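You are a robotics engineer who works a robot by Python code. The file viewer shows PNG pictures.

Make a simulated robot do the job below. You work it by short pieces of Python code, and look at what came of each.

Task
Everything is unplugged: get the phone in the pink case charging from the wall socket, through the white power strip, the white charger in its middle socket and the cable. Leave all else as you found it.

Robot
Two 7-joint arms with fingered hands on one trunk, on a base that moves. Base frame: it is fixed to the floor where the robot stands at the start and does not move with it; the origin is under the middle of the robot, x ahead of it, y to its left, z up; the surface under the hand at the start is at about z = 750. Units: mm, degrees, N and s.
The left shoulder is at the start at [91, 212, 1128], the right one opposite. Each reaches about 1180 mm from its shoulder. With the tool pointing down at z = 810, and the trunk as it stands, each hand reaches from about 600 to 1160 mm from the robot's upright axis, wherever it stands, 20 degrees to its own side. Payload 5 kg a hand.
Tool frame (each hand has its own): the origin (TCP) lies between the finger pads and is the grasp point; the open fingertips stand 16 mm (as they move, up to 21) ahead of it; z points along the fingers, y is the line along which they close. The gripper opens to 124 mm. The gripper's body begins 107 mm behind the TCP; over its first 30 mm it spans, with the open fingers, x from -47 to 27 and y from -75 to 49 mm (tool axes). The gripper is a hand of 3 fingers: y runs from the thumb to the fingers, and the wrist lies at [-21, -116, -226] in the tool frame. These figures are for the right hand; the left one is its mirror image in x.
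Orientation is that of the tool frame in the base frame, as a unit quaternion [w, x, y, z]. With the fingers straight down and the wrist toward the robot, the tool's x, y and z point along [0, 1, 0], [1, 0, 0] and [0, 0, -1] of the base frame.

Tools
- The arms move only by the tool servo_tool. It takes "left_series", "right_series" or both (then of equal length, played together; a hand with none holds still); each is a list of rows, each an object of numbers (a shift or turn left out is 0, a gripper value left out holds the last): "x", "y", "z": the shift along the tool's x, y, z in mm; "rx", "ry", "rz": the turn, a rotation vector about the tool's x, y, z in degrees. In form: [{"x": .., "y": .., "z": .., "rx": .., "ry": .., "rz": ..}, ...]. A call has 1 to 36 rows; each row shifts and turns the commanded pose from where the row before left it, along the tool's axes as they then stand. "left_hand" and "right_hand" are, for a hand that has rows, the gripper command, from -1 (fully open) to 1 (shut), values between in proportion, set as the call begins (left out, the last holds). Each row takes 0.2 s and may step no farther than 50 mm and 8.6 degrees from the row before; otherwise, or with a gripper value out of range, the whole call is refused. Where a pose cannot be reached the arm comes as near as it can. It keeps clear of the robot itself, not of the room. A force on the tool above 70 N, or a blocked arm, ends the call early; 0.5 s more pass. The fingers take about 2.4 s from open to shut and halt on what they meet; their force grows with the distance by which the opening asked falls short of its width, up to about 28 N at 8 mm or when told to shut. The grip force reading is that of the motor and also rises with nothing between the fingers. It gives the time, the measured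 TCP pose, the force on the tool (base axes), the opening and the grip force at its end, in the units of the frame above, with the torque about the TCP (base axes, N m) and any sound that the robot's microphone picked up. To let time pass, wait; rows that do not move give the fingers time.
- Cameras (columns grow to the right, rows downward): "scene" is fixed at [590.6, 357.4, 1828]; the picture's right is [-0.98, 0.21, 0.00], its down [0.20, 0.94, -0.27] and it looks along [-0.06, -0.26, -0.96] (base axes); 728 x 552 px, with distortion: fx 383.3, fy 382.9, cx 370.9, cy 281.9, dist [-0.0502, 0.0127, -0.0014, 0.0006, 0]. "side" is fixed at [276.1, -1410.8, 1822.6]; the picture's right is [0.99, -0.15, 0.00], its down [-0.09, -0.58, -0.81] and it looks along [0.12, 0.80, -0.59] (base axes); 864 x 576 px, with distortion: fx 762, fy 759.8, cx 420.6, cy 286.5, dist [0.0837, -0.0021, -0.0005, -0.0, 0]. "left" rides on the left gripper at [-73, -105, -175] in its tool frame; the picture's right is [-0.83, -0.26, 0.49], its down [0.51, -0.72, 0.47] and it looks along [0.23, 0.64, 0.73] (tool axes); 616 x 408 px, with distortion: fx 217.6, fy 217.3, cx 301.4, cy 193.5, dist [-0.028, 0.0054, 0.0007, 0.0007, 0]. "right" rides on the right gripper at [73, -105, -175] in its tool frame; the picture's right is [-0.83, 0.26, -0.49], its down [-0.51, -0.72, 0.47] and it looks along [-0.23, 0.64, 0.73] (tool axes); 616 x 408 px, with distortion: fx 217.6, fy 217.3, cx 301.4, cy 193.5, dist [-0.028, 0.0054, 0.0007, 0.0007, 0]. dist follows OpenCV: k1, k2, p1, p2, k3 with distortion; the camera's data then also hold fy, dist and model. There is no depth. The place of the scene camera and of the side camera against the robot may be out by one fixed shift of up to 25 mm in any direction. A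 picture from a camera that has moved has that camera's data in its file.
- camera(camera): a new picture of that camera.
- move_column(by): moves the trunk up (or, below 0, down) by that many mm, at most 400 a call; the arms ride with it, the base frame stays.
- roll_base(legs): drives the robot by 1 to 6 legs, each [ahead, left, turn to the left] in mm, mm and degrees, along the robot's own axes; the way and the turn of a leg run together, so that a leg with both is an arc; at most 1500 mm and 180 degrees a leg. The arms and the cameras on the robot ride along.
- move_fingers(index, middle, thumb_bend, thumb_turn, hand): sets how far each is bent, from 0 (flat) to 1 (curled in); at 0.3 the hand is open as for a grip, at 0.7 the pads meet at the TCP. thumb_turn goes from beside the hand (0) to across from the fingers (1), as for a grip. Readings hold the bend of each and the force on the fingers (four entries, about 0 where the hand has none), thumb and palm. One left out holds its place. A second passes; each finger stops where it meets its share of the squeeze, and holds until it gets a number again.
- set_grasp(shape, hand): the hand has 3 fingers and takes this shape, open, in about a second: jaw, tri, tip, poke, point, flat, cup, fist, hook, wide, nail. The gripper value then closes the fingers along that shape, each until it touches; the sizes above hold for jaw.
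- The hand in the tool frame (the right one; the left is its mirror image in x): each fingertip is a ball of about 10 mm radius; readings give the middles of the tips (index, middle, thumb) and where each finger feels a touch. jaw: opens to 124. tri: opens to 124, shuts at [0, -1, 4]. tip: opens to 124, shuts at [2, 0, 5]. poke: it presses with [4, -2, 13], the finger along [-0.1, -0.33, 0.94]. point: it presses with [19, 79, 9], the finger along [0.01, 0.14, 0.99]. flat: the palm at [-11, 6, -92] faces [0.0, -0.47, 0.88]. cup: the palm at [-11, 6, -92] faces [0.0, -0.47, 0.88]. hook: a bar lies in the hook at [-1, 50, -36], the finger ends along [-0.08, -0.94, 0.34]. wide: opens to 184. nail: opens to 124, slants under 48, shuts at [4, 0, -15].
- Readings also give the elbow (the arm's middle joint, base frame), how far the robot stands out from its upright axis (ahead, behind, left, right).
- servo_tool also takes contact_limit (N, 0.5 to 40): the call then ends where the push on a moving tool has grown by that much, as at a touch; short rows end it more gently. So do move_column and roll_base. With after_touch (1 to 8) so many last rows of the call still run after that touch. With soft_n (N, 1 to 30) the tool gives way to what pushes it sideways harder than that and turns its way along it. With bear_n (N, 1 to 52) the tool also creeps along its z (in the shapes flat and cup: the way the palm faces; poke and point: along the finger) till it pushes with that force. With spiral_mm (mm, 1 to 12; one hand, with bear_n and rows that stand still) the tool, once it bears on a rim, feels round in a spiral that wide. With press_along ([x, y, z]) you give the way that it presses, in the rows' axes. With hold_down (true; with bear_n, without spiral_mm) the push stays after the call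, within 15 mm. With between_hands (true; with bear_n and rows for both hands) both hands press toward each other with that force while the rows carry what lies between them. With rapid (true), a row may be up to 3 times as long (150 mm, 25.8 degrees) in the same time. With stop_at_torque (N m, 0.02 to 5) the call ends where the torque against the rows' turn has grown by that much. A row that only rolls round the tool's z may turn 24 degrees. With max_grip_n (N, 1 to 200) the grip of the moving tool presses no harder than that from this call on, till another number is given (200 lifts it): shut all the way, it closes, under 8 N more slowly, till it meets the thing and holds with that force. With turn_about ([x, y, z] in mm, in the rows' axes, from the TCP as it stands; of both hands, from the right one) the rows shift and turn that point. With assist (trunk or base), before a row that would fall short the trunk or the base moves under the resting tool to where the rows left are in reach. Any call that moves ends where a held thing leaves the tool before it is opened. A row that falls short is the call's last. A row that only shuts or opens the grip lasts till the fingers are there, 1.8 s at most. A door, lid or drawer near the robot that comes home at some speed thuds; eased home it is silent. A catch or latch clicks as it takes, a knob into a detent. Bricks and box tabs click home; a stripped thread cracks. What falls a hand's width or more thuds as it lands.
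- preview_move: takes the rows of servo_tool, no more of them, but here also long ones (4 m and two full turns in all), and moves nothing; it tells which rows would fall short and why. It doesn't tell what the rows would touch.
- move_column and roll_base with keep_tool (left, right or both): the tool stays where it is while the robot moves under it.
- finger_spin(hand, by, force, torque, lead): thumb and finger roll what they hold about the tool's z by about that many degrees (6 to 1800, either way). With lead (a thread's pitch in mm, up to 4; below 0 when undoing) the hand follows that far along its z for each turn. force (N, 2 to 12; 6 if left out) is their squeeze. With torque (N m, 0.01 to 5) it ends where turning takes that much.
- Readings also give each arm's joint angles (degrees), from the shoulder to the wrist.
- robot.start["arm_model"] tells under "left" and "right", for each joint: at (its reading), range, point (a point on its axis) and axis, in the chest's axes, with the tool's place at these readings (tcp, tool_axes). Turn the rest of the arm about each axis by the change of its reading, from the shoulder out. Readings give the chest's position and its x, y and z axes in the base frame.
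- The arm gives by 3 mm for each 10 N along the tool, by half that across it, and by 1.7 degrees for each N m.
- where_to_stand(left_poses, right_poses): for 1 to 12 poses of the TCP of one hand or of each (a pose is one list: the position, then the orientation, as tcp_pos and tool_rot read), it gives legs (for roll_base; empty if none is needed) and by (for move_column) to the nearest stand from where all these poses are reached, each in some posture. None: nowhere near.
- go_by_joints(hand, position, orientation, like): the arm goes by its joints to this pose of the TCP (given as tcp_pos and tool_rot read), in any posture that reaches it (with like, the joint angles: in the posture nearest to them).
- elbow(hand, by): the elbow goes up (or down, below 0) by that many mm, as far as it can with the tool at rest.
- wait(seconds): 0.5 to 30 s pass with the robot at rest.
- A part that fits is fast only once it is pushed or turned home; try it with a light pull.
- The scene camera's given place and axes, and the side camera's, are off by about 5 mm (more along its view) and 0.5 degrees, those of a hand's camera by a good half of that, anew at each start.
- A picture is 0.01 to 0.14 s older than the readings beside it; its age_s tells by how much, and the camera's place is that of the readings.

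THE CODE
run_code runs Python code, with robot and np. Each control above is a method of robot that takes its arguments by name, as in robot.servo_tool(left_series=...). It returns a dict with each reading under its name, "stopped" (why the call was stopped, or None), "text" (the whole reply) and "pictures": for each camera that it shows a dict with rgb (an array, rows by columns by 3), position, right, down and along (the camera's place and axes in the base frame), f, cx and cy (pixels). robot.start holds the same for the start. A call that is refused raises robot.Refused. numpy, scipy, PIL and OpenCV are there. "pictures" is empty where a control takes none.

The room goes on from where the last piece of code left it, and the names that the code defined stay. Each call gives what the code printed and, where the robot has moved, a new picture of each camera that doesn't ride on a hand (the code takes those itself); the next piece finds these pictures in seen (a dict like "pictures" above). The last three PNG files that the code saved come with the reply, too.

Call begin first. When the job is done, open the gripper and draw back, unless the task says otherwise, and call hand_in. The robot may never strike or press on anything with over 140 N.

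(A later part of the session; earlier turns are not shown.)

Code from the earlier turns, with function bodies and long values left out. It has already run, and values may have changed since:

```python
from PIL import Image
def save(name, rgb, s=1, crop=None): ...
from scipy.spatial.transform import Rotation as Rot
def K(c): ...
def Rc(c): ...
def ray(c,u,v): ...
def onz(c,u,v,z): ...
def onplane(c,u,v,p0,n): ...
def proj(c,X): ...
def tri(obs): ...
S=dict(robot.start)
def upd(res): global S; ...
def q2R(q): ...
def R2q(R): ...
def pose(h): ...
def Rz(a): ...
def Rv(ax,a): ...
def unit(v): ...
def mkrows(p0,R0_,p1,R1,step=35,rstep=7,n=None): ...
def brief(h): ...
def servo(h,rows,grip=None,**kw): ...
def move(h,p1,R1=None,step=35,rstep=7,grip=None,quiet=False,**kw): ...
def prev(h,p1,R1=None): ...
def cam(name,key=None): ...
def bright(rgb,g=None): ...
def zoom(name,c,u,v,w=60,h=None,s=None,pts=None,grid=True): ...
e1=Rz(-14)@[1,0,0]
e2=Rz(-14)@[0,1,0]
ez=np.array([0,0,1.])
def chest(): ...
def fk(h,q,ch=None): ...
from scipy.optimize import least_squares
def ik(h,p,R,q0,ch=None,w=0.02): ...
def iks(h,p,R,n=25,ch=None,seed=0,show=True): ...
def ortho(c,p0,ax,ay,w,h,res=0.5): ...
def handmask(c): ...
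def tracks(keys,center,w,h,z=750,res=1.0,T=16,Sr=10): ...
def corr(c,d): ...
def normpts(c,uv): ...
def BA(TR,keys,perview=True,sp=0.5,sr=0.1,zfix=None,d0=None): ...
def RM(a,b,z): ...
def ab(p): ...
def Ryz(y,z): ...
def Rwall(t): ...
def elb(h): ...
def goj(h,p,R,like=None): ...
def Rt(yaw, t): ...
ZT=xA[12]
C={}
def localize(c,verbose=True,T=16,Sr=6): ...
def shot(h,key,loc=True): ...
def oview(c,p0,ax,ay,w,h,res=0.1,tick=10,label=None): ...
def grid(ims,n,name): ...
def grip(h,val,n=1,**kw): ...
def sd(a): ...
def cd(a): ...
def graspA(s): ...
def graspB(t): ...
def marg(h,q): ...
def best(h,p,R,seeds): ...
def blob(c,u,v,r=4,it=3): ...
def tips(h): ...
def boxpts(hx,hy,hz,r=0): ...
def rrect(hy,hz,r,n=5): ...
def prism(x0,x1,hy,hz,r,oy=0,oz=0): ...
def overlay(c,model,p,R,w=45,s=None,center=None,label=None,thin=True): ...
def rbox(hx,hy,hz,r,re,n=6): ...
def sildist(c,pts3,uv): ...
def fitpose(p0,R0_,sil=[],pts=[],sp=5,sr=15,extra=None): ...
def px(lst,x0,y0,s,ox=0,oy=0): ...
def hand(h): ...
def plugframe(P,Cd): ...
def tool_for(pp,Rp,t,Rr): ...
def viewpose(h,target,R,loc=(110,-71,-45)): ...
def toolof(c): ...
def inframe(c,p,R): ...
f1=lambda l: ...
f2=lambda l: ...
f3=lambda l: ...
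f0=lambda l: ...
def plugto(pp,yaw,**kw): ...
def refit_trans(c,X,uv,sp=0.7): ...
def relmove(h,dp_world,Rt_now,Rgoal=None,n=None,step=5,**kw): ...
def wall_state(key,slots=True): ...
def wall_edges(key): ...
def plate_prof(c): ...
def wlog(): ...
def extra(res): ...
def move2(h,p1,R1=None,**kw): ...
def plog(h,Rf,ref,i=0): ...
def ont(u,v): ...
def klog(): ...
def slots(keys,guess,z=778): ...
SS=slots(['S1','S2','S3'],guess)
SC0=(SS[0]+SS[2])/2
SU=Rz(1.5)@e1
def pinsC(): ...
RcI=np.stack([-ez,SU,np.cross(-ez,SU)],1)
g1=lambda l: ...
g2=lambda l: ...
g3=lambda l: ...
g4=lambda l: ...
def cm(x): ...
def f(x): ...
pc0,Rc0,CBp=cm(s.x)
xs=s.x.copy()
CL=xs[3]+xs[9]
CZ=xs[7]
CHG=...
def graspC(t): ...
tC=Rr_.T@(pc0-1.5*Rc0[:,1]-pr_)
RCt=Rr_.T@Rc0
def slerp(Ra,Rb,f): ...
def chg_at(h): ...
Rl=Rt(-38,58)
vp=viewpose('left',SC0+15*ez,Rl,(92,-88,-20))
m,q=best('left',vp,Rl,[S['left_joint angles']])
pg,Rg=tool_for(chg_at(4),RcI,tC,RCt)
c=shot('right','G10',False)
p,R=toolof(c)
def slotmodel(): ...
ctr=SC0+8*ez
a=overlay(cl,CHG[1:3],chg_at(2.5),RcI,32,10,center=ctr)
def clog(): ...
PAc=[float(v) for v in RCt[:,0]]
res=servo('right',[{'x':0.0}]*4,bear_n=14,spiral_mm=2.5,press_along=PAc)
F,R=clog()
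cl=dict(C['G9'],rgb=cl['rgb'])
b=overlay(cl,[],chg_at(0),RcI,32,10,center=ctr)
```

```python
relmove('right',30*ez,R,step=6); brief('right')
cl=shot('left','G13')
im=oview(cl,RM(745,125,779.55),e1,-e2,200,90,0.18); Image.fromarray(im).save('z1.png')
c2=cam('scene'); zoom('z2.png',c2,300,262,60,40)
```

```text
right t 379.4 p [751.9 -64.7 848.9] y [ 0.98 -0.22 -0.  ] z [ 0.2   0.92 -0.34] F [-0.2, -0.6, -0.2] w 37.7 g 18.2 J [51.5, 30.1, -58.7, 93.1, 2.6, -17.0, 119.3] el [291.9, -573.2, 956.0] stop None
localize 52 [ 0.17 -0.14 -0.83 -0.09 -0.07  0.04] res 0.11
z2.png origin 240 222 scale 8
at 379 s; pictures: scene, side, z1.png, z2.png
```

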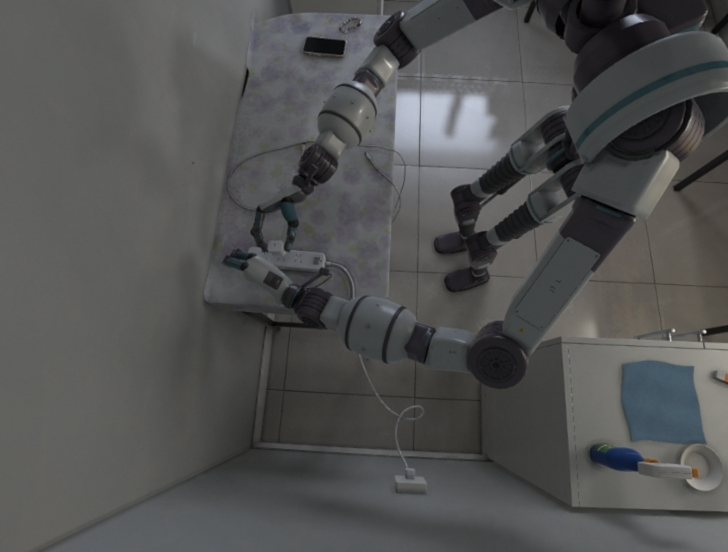

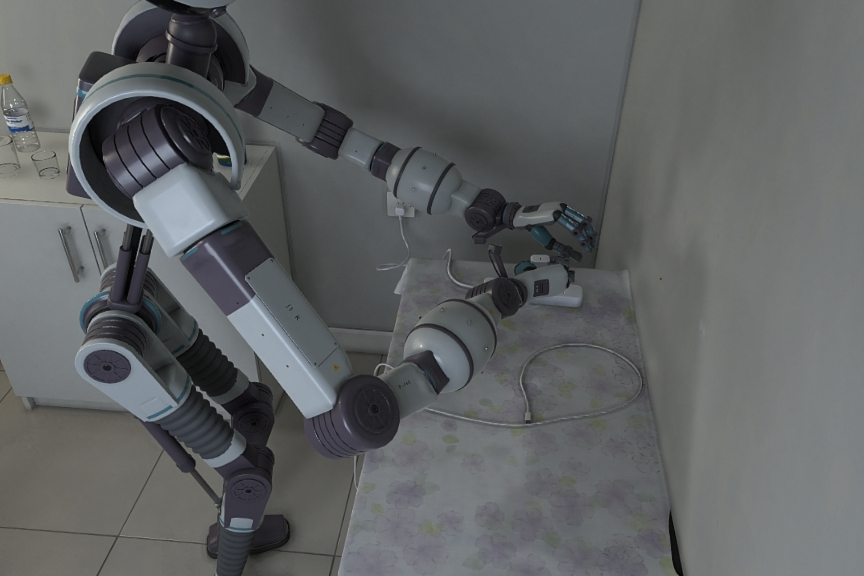

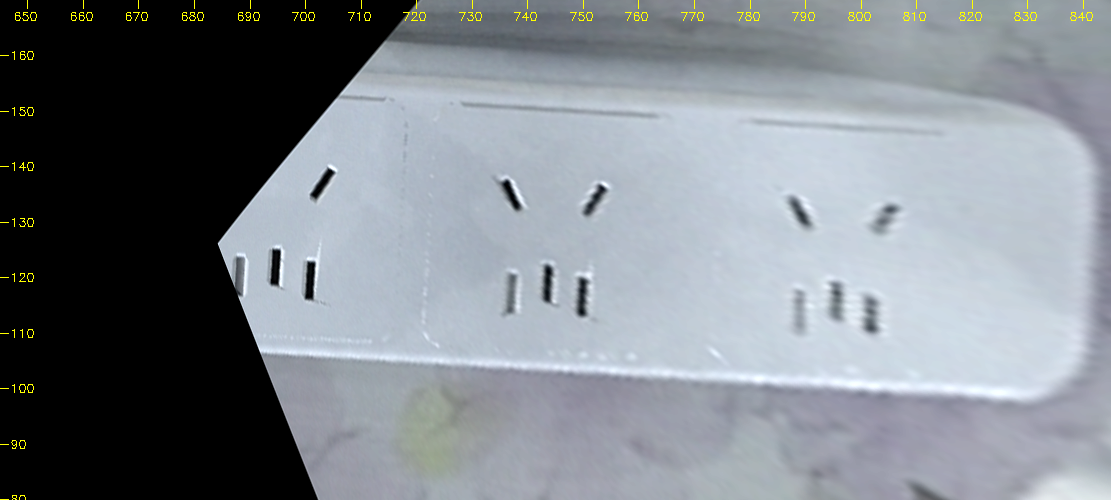

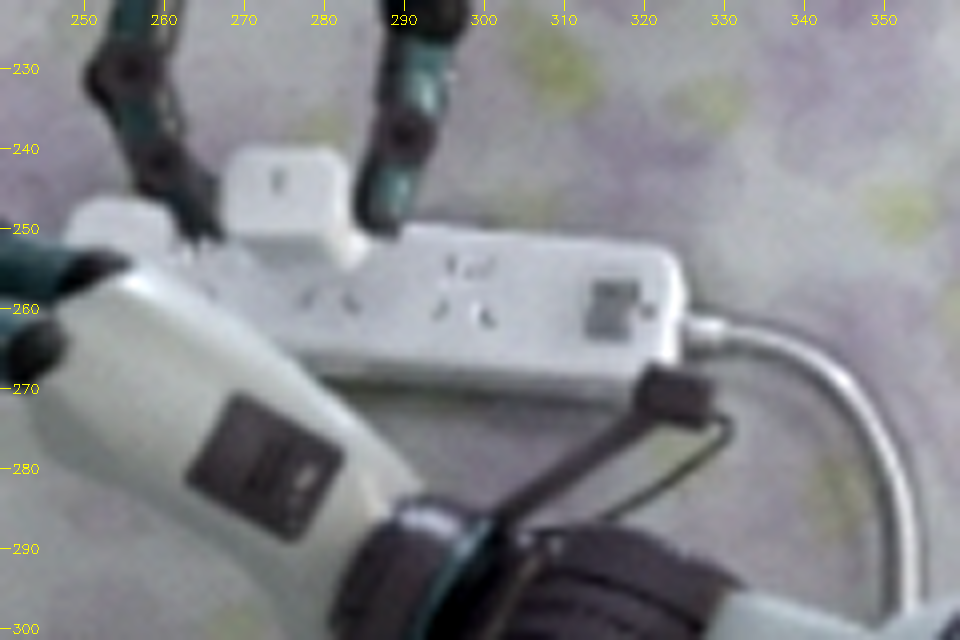

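```python
def strip_fit(c,g0,yaw0,idx=(1,2,3,4,6,7,8)):
    loc=(SS-SS_C)@Rz(1.5-14)   # slot places in the strip's own frame
    X0=g0+loc@Rz(yaw0-14).T; X0[:,2]=779.55
    uv=np.array([blob(c,*proj(c,X0[i]),r=7) for i in idx])
    def f(x):
        X=g0+[x[0],x[1],0]+loc[list(idx)]@Rz(yaw0+x[2]-14).T; X[:,2]=779.55
        return (proj(c,X)-uv).ravel()
    s=least_squares(f,[0,0,0.],loss='soft_l1',f_scale=0.3); print('strip',ab(g0+[s.x[0],s.x[1],0]),yaw0+s.x[2],s.fun)
    return g0+[s.x[0],s.x[1],0],yaw0+s.x[2]
SS_C=(SS[0]+SS[2])/2
CLs=C['G13']
SC0,SY=strip_fit(CLs,RM(743.6,116.8,779.55),-3.7)
SU=Rz(SY)@e1; RcI=np.stack([-ez,SU,np.cross(-ez,SU)],1)
c=shot('right','G14',False); p,R=toolof(c); save('r.png',c['rgb'],2)
tC=tC+RCt@[0,0,0.5]
pg,Rg=tool_for(chg_at(3),RcI,tC,RCt); relmove('right',pg-p,R,Rg,step=6)
F,R=clog()
def lview(h=0,w=24):
    cl=dict(CLs,rgb=cam('left')['rgb']); return overlay(cl,slotmodel(),chg_at(h),RcI,w,12,center=SC0+4*ez)
a=lview()
relmove('right',-5*ez,R,step=0.7,contact_limit=2.5); print(S['stopped']); F,R=clog()
b=lview(); grid([a,b],2,'z1.png')
```

```text
strip [743.34 116.9  779.55] -3.5757343157627703 [ 0.07  0.06 -0.08  0.01  0.09 -0.11  0.33 -0.09 -0.12  0.06 -0.12  0.4
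  0.07  0.04]
tip (down,S,T) [-4.47  0.82 -0.1 ] ang [-0.03  0.13 -0.04] F [0.3  0.06 0.19] M [-0.01 -0.02  0.01]
None
tip (down,S,T) [ 0.66  0.66 -0.56] ang [-0.03  0.14 -0.01] F [0.6  1.1  0.49] M [ 0.02 -0.01  0.  ]
at 384 s; pictures: scene, side, r.png, z1.png
```

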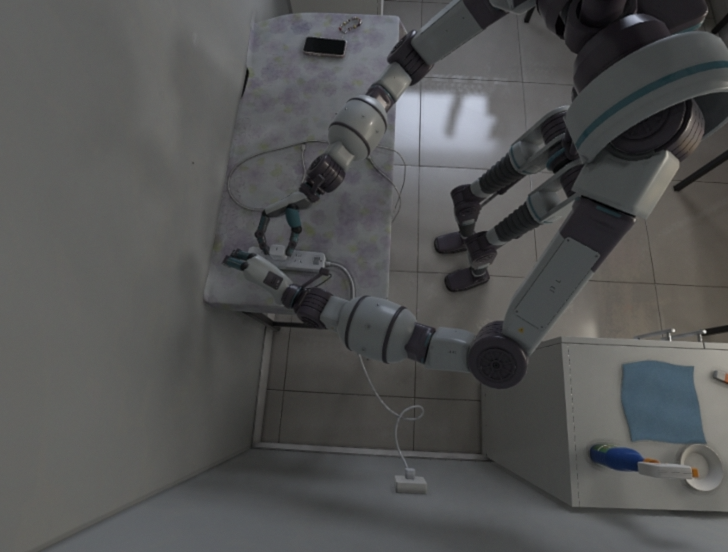

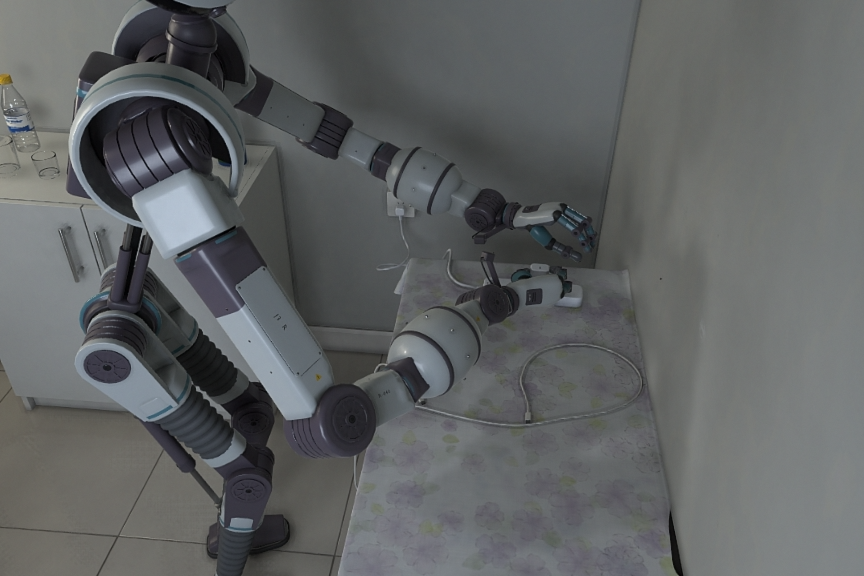

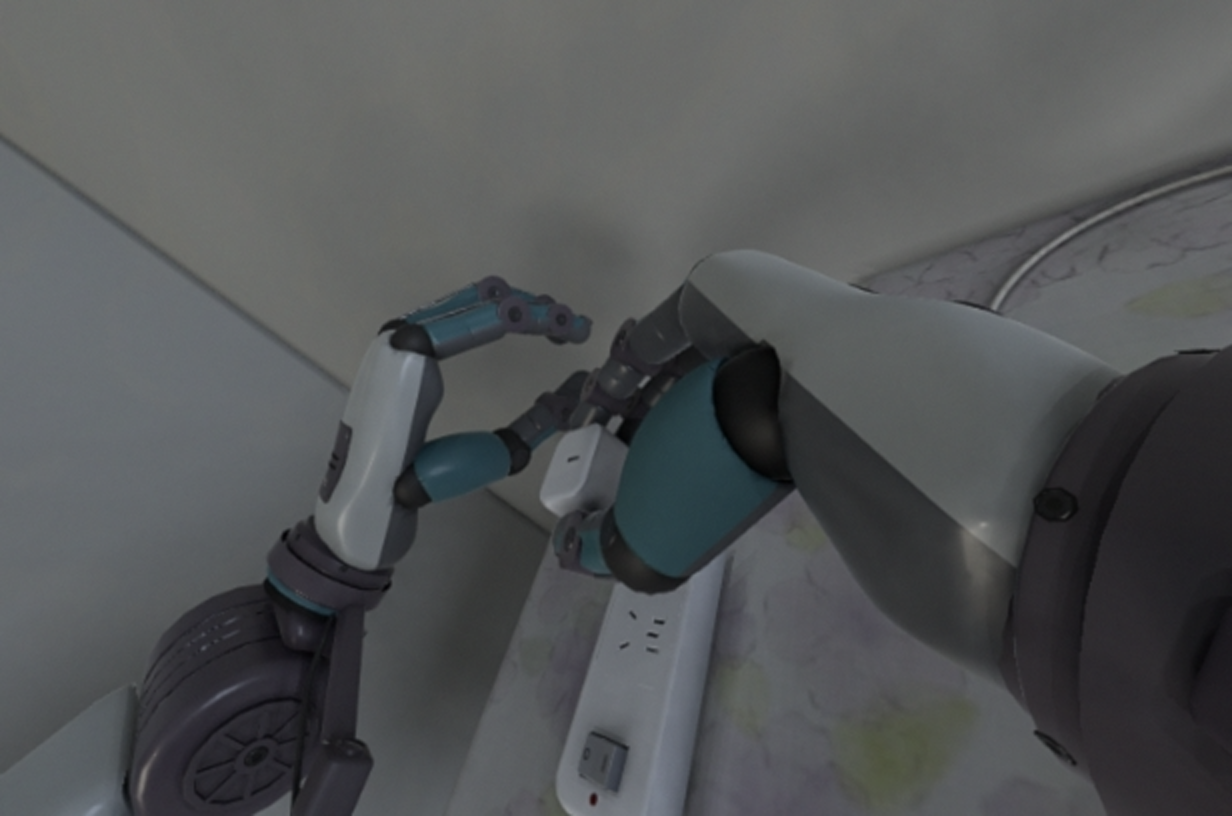

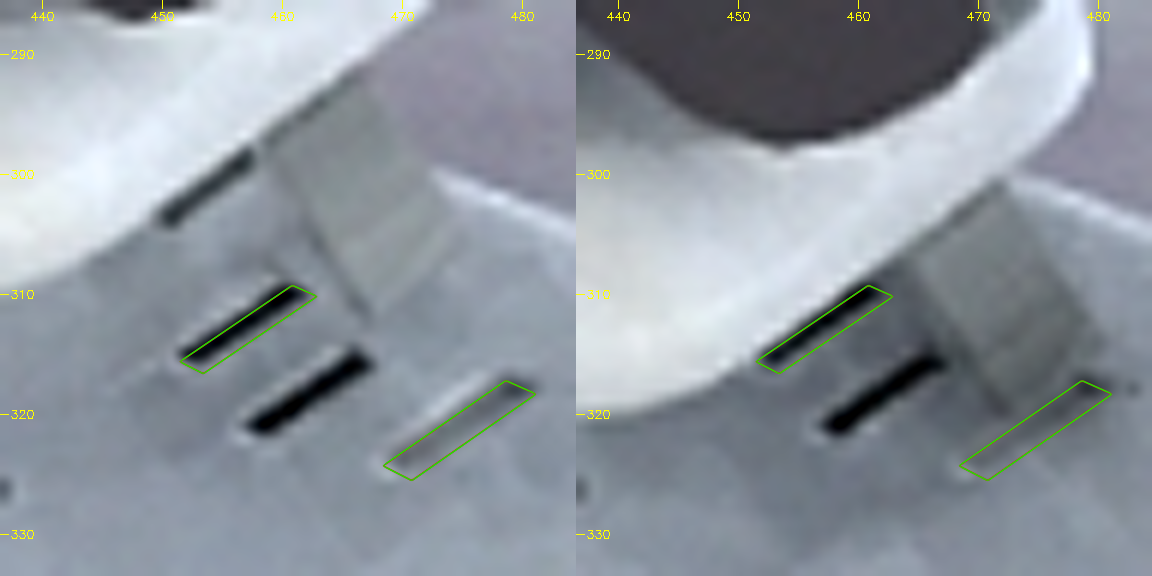

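```python
relmove('right',-1.2*RcI[:,2],R); F,R=clog(); a=lview()
relmove('right',-4*ez,R,step=0.5,contact_limit=2.5); print(S['stopped']); F,R=clog()
b=lview(); grid([a,b],2,'z1.png')
```

```text
tip (down,S,T) [-0.12  1.34 -0.74] ang [-0.05  0.04 -0.  ] F [0.1  0.31 0.32] M [ 0.03 -0.01 -0.01]
stopped in row 7 (right hand): the force on the tool changed by as much as was asked; the commanded pose now lies on the row's line, as far along as the tool got
tip (down,S,T) [ 2.14  0.63 -0.63] ang [-0.03  0.1  -0.11] F [-1.1  -0.31 -0.64] M [-0.01 -0.01  0.01]
at 387 s; pictures: scene, side, z1.png
```

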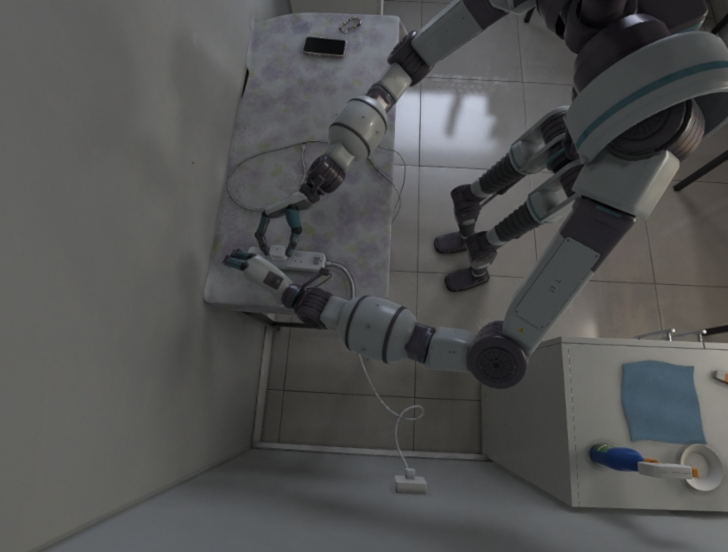

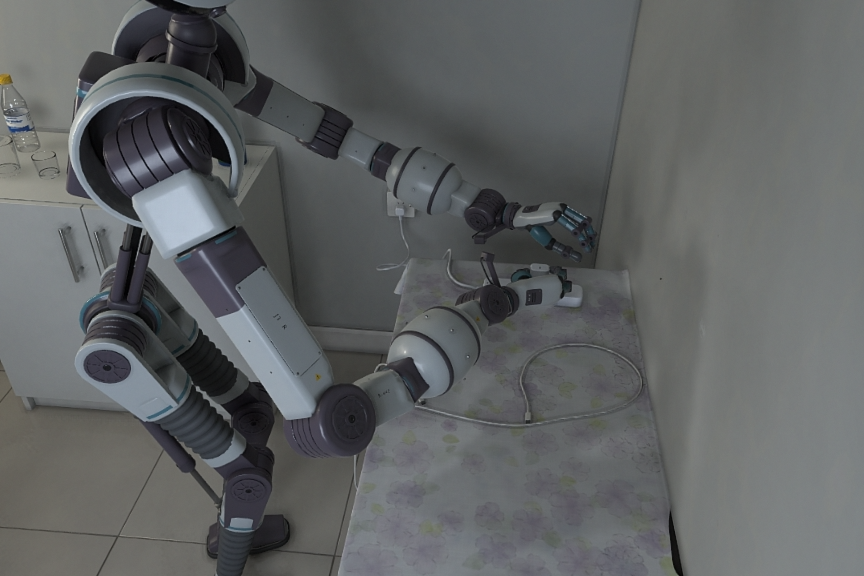

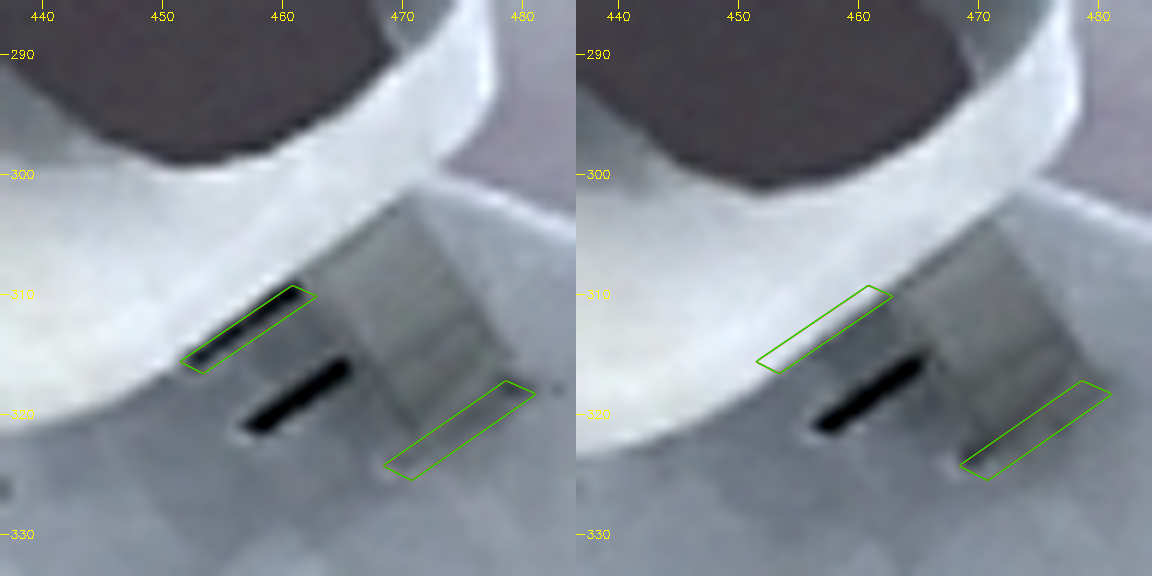

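```python
ims=[]
for i in range(7):
    relmove('right',-1.5*ez-0.08*SU-0.08*RcI[:,2],R); F,R=clog()
    if i in(2,): ims.append(lview())
    if F[0]<-15: break
ims.append(lview()); grid(ims,2,'z1.png')
```

```text
tip (down,S,T) [ 2.88  0.33 -0.89] ang [-0.06  0.04  0.1 ] F [-3.5   1.24 -0.39] M [-0.02 -0.01 -0.01]
tip (down,S,T) [ 2.86  0.28 -1.04] ang [-0.07  0.07  0.13] F [-5.2   0.35 -0.22] M [ 0.   -0.01  0.  ]
tip (down,S,T) [ 2.48  0.88 -0.68] ang [-0.01  0.21  0.21] F [-7.4   0.82 -0.05] M [-0.02 -0.02  0.04]
tip (down,S,T) [ 3.09  1.89 -1.57] ang [0.02 0.2  0.28] F [-9.4   0.03 -0.22] M [-0.03 -0.06  0.09]
tip (down,S,T) [ 3.23  1.89 -2.05] ang [0.01 0.23 0.33] F [-10.7    1.08  -0.55] M [-0.03 -0.05  0.05]
tip (down,S,T) [ 3.54  0.92 -2.84] ang [-0.12  0.49  0.36] F [-14.4    0.1   -2.34] M [-0.04 -0.03  0.07]
tip (down,S,T) [ 3.65  1.8  -3.56] ang [-0.08  0.44  0.38] F [-16.9    1.34  -0.74] M [-0.02 -0.04  0.07]
at 394 s; pictures: scene, side, z1.png
```

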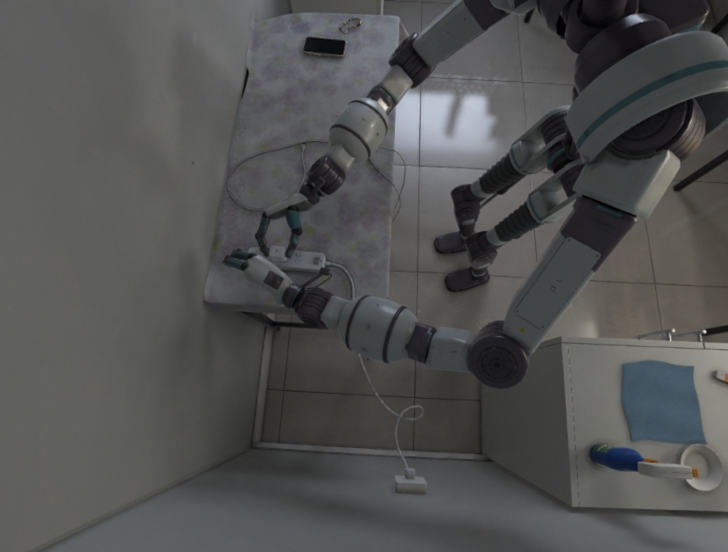

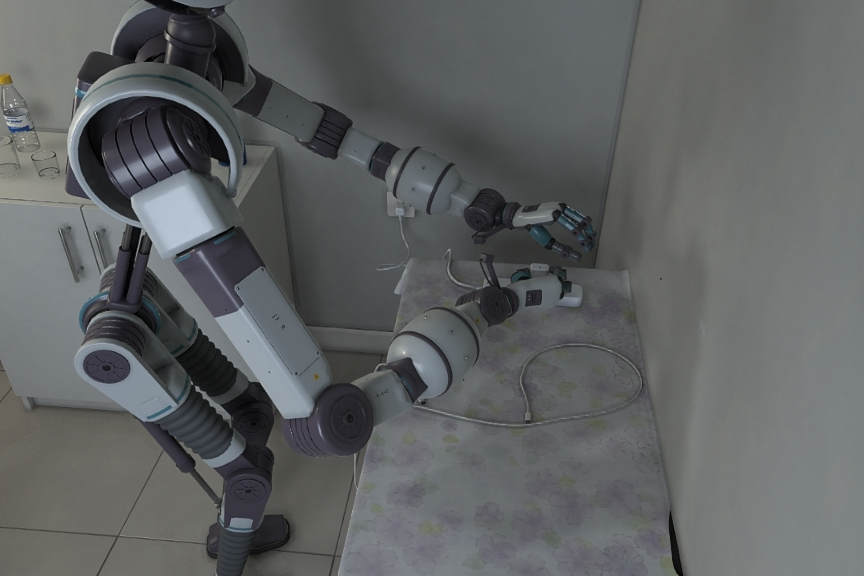

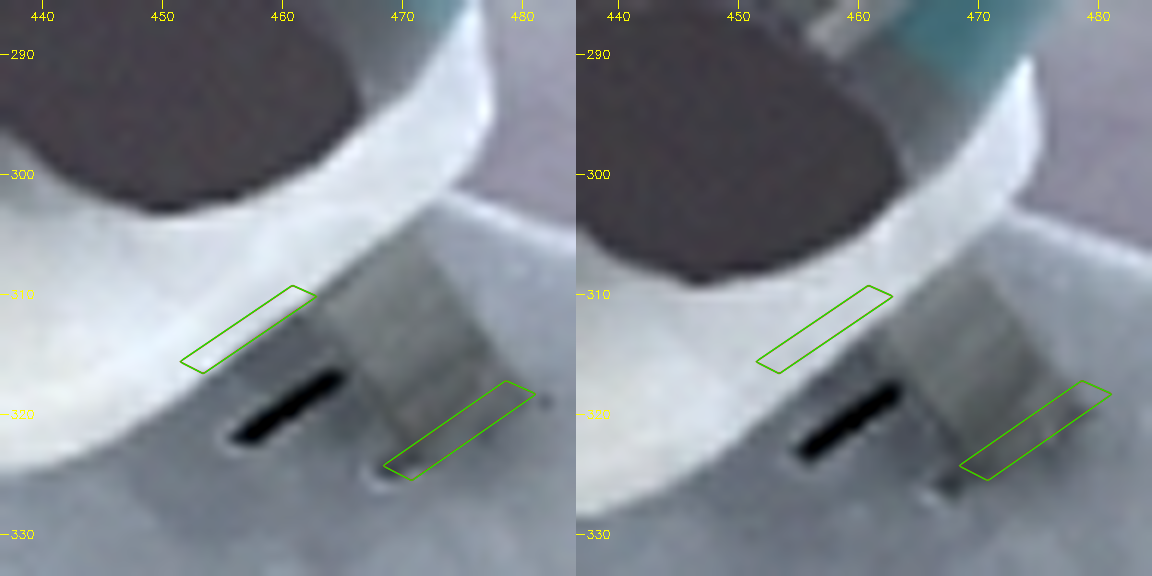

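```python
relmove('right',14*ez,R,step=3); relmove('right',40*ez,R,step=8); brief('right'); hand('right')
cl=shot('left','G15'); c=shot('right','G16',False); p,R=toolof(c)
VV=[inframe(c,p,R),inframe(cl,p,R)]
ctr_t=tC+RCt@[12,0,0]
grid([overlay(VV[0],CHG,tC,RCt,45,7),overlay(VV[1],CHG,tC,RCt,52,6,center=ctr_t)[:624,:624][np.r_[0:624,[623]*6]][:,np.r_[0:624,[623]*6]]],2,'z1.png')
print(np.round(proj(VV[0],tC)).astype(int)-45,np.round(proj(VV[1],ctr_t)).astype(int)-52)
SC1,SY1=strip_fit(cl,SC0+2.5*e2,SY-1)
```

```text
right t 396.7 p [754.7 -60.6 863.1] y [ 0.95 -0.3   0.  ] z [ 0.28  0.9  -0.34] F [-0.1, 0.0, -0.5] w 36.6 g 18.7 J [46.8, 26.9, -52.4, 96.2, -1.4, -23.8, 118.1] el [274.4, -550.9, 929.0] stop None
right {'width': 36.6, 'gripper_force': 18.7, 'finger forces': [8.9, 7.4, 0.0, 0.1, 16.3, 0.1], 'fingertips': [[13.4, 26.3, 5.3], [-11.5, 27.4, 4.3], [0.5, -30.0, 2.7]], 'touch': [[12.7, 19.6, 5.0], [-11.7, 20.4, 5.3], [0.1, -23.4, 3.1]], 'ft_force': [-0.1, 0.0, -0.5], 'moment': [0.02, -0.01, 0.05]}
localize 66 [-0.33  0.04 -1.24 -0.13 -0.06  0.04] res 0.09
[254 195] [331 171]
strip [744.48 117.55 779.55] -3.6682246890355747 [-0.21  0.05 -0.42  0.05  0.02  0.   -0.24  0.04  0.23 -0.07  0.34 -0.11
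  0.05 -0.16]
at 397 s; pictures: scene, side, z1.png
```

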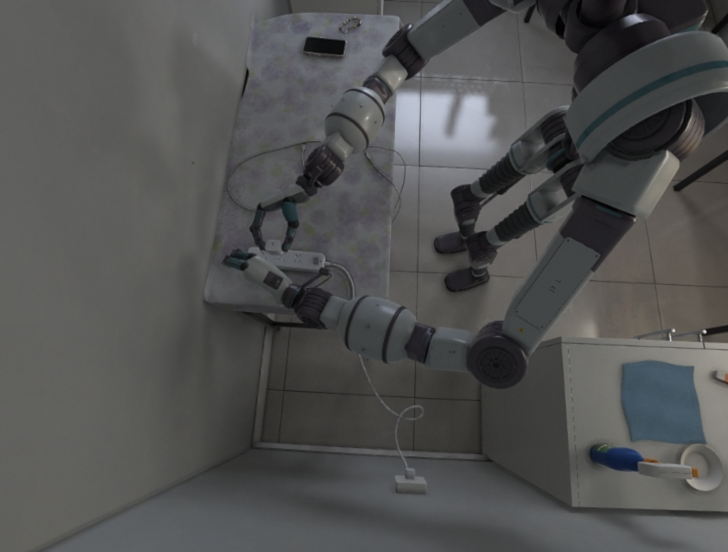

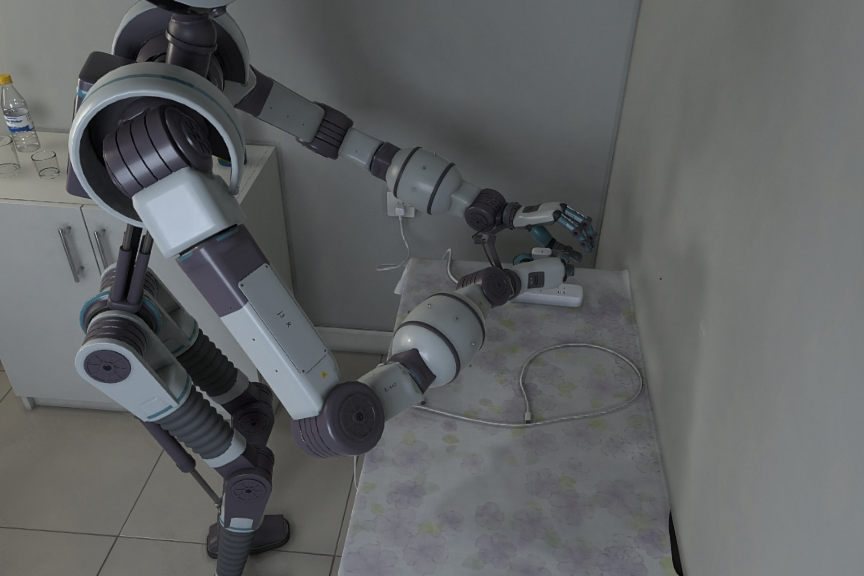

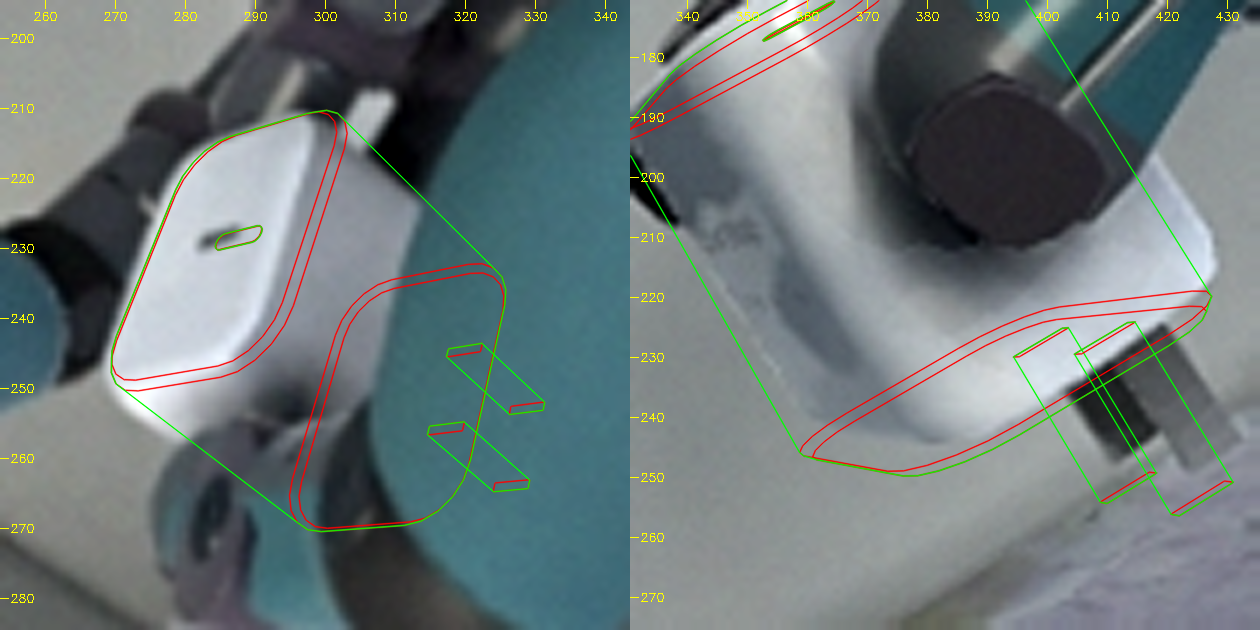

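```python
tipw=p+R@(tC+RCt@[CL-6,0,CZ]); pR,RR=p,R
Rl=Rt(-85,50); vp=viewpose('left',tipw,Rl,(100,-95,-15)); print(ab(vp))
m,q=best('left',vp,Rl,[S['left_joint angles']]); print(m,q,ab(fk('left',q)[2]).round(0)[3:])
pl,Rl0=pose('left')
move('left',pl+[0,0,40]+50*e2,Rl0,step=15,contact_limit=5,quiet=True)
move('left',vp+50*e2+[0,0,10],Rl,step=15,rstep=4,contact_limit=5); elb('left')
move('left',vp,Rl,step=10,contact_limit=4); elb('left')
cl2=shot('left','G17'); VV.append(inframe(cl2,pR,RR))
grid([overlay(VV[0],[],tC,RCt,50,6),overlay(VV[1],[],tC,RCt,50,6,center=ctr_t),overlay(VV[2],[],tC,RCt,60,5,center=tC+RCt@[6,0,0])],2,'z1.png')
print(np.round(proj(VV[0],tC)).astype(int)-50,np.round(proj(VV[1],ctr_t)).astype(int)-50,np.round(proj(VV[2],tC+RCt@[6,0,0])).astype(int)-60)
```

```text
[863.75  83.38 889.63]
38.6658097027724 [ 88.75  22.97 -99.91  40.67   9.2   67.01  62.48] [[ 406.  324. 1142.]
 [ 535.  349. 1080.]
 [ 803.  324.  946.]
 [ 821.  272.  943.]]
left t 403.9 p [871.3 -79.2 901.3] y [ 0.06 -0.64  0.77] z [ 0.07 -0.76 -0.64] F [-0.7, -0.3, -0.2] w 16.2 g 0.2 J [89.9, 22.9, -103.2, 34.5, 12.2, 73.3, 62.8] el [476.0, 216.7, 1153.1] stop None
   err [0.94 0.35 1.67] 0.13
   elbow room [ 409.44  325.42 1153.1 ]
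left t 406.4 p [ 858.3 -127.7  889.1] y [ 0.06 -0.64  0.77] z [ 0.07 -0.76 -0.64] F [-0.7, -0.2, -0.6] w 16.2 g 0.1 J [89.2, 22.5, -102.2, 40.1, 11.6, 67.3, 61.4] el [470.1, 215.2, 1148.6] stop None
   err [ 0.03  0.36 -0.53] 0.21
   elbow room [ 404.07  322.54 1148.6 ]
localize 31 [-0.48  0.76 -0.91 -0.14 -0.03  0.02] res 0.07
[249 190] [333 173] [394 209]
at 406 s; pictures: scene, side, z1.png
```

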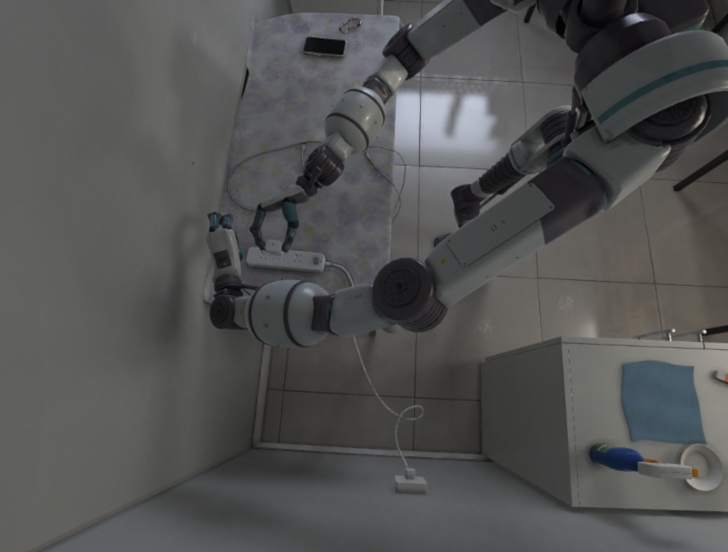

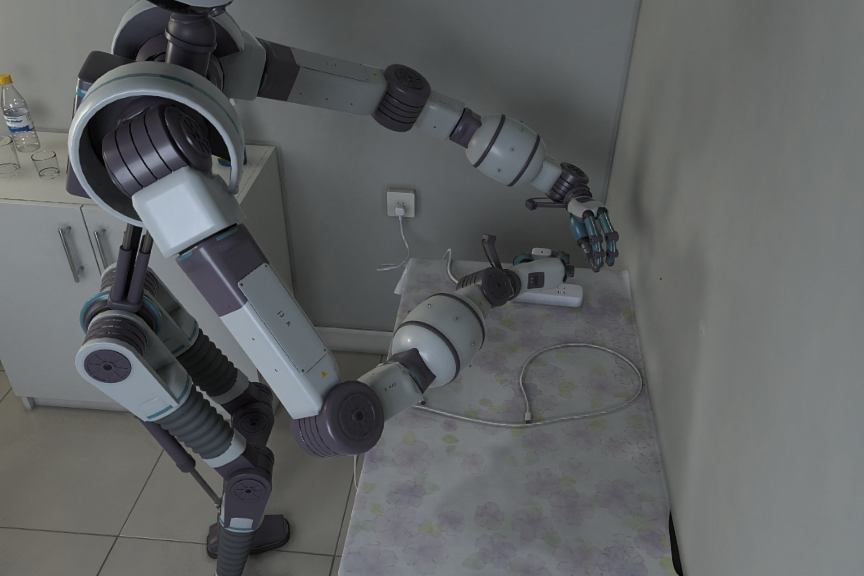

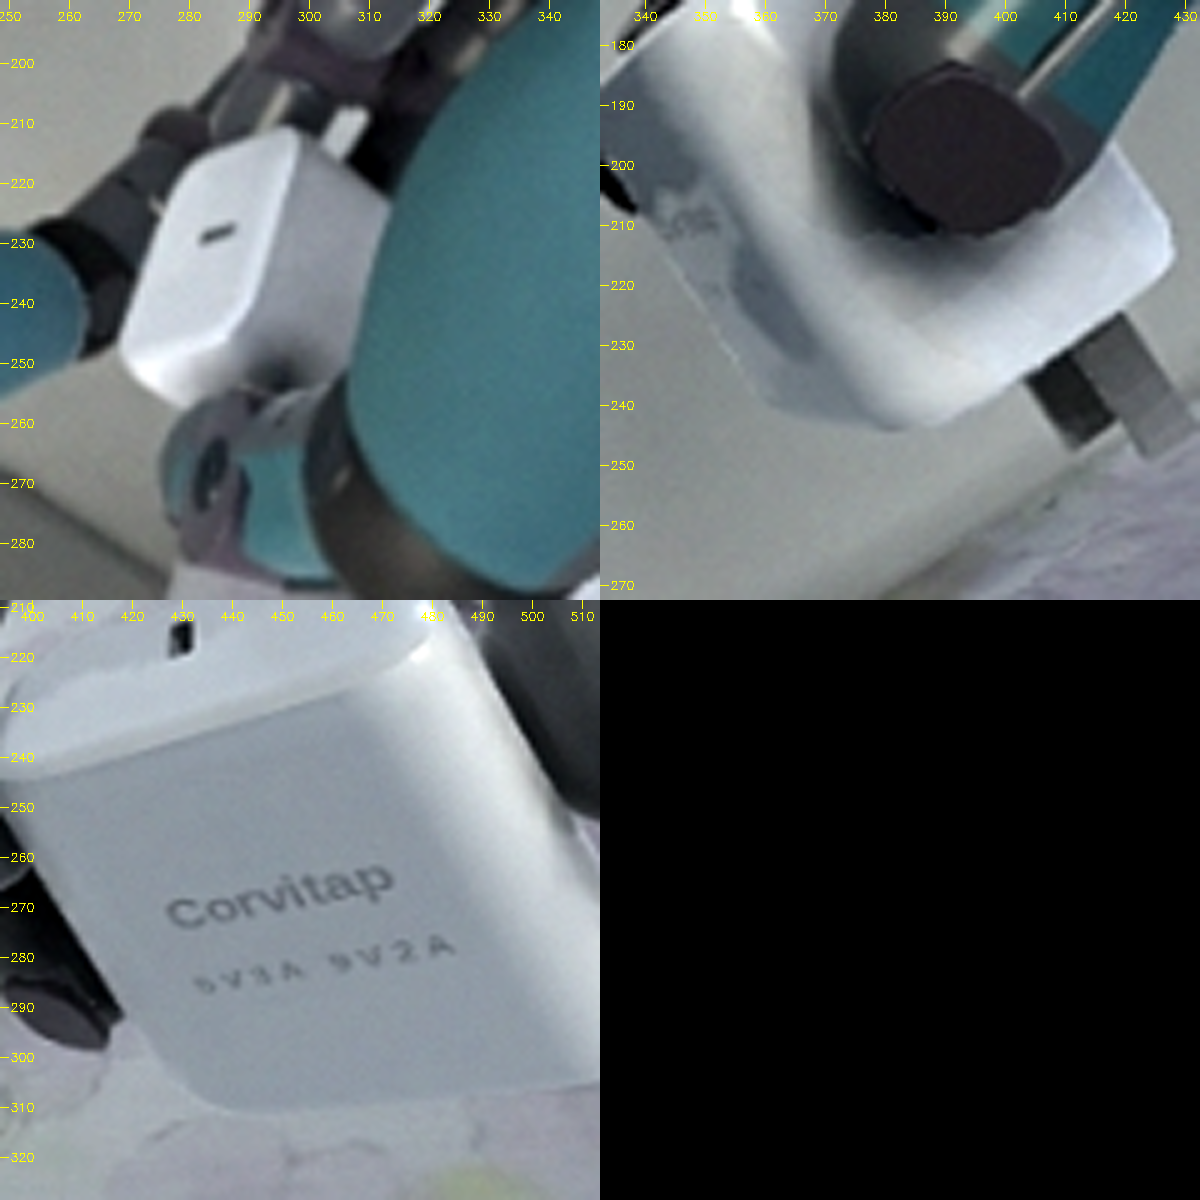

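```python
h0=lambda l:px(l,249,190,6); h1=lambda l:px(l,333,173,6,600,0); h2=lambda l:px(l,394,209,5,0,600)
PCF=np.vstack(prism(xs[3],CL,.65,2.9,.1,6.35,CZ)); PCN=np.vstack(prism(xs[3],CL,.65,2.9,.1,-6.35,CZ))
sil=[(VV[0],CBp,h0([(290,126),(240,137),(190,175),(155,255),(122,345),(140,378),(178,408),(330,157),(385,203)])),
     (VV[1],CBp,h1([(615,70),(650,35),(640,215),(700,305),(760,395),(830,420),(900,431),(960,411),(1060,350),(1150,293),(1175,252),(1160,208),(1125,152)])),
     (VV[1],PCF,h1([(1030,380),(1070,445),(1090,445),(1110,428)])),(VV[1],PCN,h1([(1085,370),(1140,452),(1130,325),(1185,405),(1160,453),(1190,432)])),
     (VV[2],CBp,h2([(30,850),(100,975),(170,1085),(230,1112),(400,1100),(580,1085),(480,650),(530,750),(575,830)]))]
pts=[(VV[0],[-xs[3],0,xs[8]],h0((217,234))),(VV[2],[-xs[3],0,xs[8]],h2((181,637)))]
tC2,RC2=fitpose(tC,RCt,sil,pts); print('tip change',RCt.T@(tC2+RC2@[CL,0,CZ]-tC-RCt@[CL,0,CZ]))
grid([overlay(VV[0],CHG,tC2,RC2,50,6),overlay(VV[1],CHG,tC2,RC2,60,5,center=ctr_t),overlay(VV[2],CHG,tC2,RC2,75,4,center=tC+RCt@[3,0,0])],3,'z1.png')
SC1,SY1=strip_fit(cl2,SC1,SY1,idx=(0,1,2,3,4,5,6))
```

```text
fit d [-2.47 -1.8   1.44] rot [-0.6  -2.52  1.64] sd [0.13 0.12 0.14 0.63 0.37 0.33] rms 1.38
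tip change [-2.96 -0.63  3.05]
Traceback (most recent call last):
  File "code78", line 11, in <module>
    SC1,SY1=strip_fit(cl2,SC1,SY1,idx=(0,1,2,3,4,5,6))
            ~~~~~~~~~^^^^^^^^^^^^^^^^^^^^^^^^^^^^^^^^^
  File "code73", line 5, in strip_fit
    uv=np.array([blob(c,*proj(c,X0[i]),r=7) for i in idx])
                 ~~~~^^^^^^^^^^^^^^^^^^^^^^
  File "code28", line 11, in blob
    pk=np.unravel_index(np.argmax(d*near),d.shape)
                                  ~^~~~~
ValueError: operands could not be broadcast together with shapes (15,25) (25,25)
at 406 s; pictures: z1.png
```

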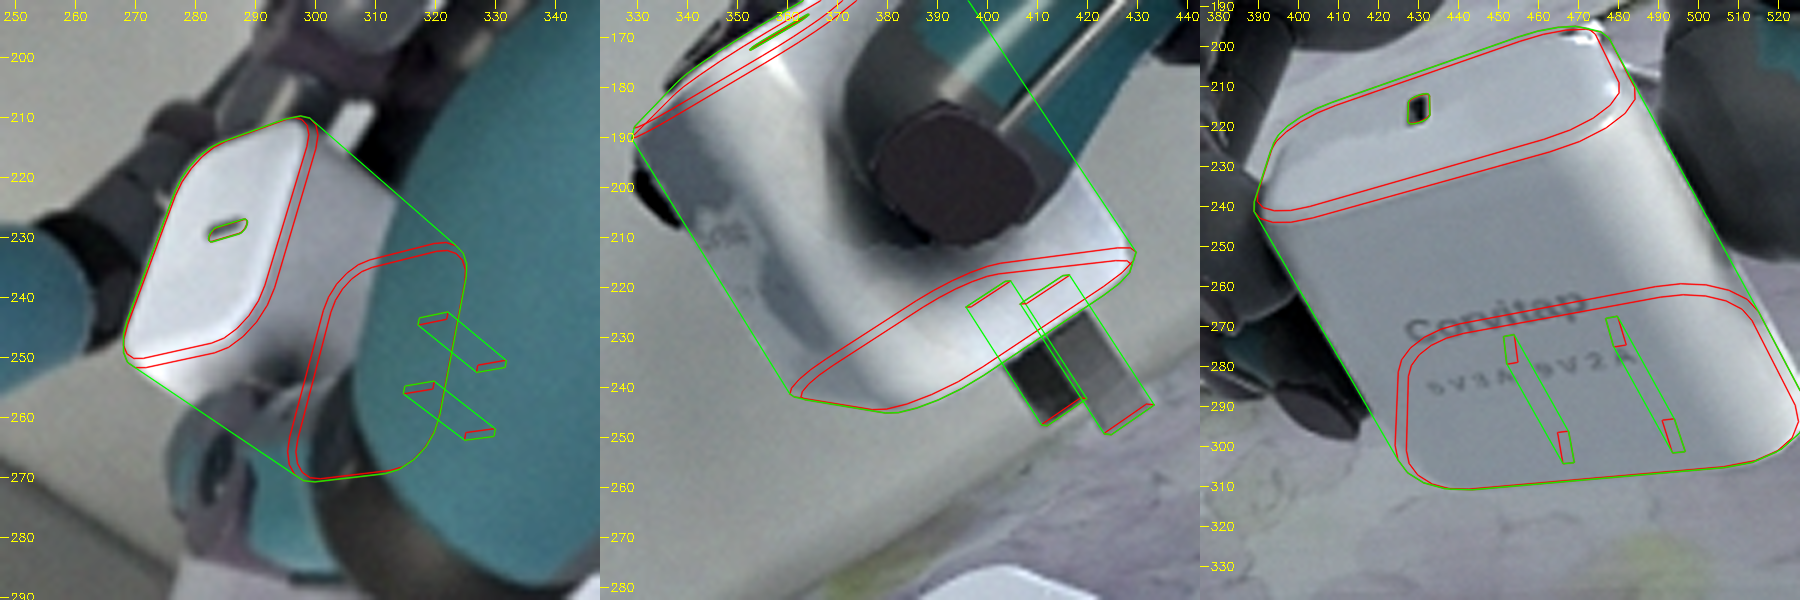

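```python
tC,RCt=tC2,RC2; SC0,SY=SC1,SY1
SU=Rz(SY)@e1; SV=Rz(SY)@e2; RcI=np.stack([-ez,SU,np.cross(-ez,SU)],1)
pl,Rl0=pose('left'); move('left',pl+[0,0,70]+60*e2,Rl0,step=15,contact_limit=5,quiet=True)
move('right',*tool_for(chg_at(55)+75*SU-45*SV,RcI,tC,RCt),step=15); elb('right')
RH=Ryz(-SV,SU*sd(22)-ez*cd(22)); hc=SC0-97*SU+11.7*SV; hc[2]=ZT+17.5; pH=hc-RH@[0,0,4.3]; print(ab(pH))
m,q=best('left',pH,RH,[S['left_joint angles']]); print(m,q,ab(fk('left',q)[2]).round(0)[3:])
upd(robot.set_grasp(shape='tri',hand='left')); grip('left',-0.25,2)
move('left',pH-150*RH[:,2]+30*e2,RH,step=20,rstep=5,contact_limit=5); elb('left')
move2('left',pH-50*RH[:,2],RH,step=15,contact_limit=5); elb('left')
cl=shot('left','G18'); u,v=proj(cl,hc); zoom('z1.png',cl,u,v,90,pts=proj(cl,[hc+27*SV,hc-27*SV]))
```

```text
right t 412.3 p [ 813.7 -126.1  876.9] y [ 0.95 -0.32 -0.03] z [ 0.3   0.91 -0.3 ] F [-0.1, -1.1, 0.0] w 36.6 g 18.1 J [53.1, 31.6, -54.3, 90.0, 6.9, -16.5, 119.5] el [300.4, -585.8, 970.2] stop None
   err [0.01 0.36 2.11] 0.28
   elbow room [ 433.19 -495.73  970.2 ]
[646.82 135.53 770.86]
8.273400435440323 [ 113.58   38.46 -138.73   96.28  -15.8    16.16   52.1 ] [[ 345.  438. 1309.]
 [ 440.  398. 1205.]
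 [ 590.  255.  988.]
 [ 604.  221.  947.]]
left t 426.6 p [613.2  21.6 910.1] y [-0.31 -0.95 -0.  ] z [ 0.36 -0.11 -0.93] F [0.5, -0.6, -0.1] w 79.1 g 0.0 J [126.1, 53.5, -135.7, 112.0, -47.1, 24.1, 82.9] el [350.6, 432.4, 1373.0] stop None
   err [-0.91  0.41  0.17] 0.26
   elbow room [ 235.58  504.37 1373.  ]
left t 431.4 p [641.9 -18.8 816.5] y [-0.31 -0.95 -0.  ] z [ 0.35 -0.11 -0.93] F [-0.7, 0.4, -0.1] w 79.1 g 0.1 J [110.6, 47.0, -126.9, 102.4, -51.2, 21.7, 83.4] el [398.4, 393.3, 1295.4] stop None
   err [-0.65  0.49 -0.72]
   elbow room [ 291.42  478.   1295.4 ]
localize 175 [ 0.41  0.16 -0.44 -0.    0.1   0.05] res 0.17
z1.png origin 229 166 scale 5
at 431 s; pictures: scene, side, z1.png
```

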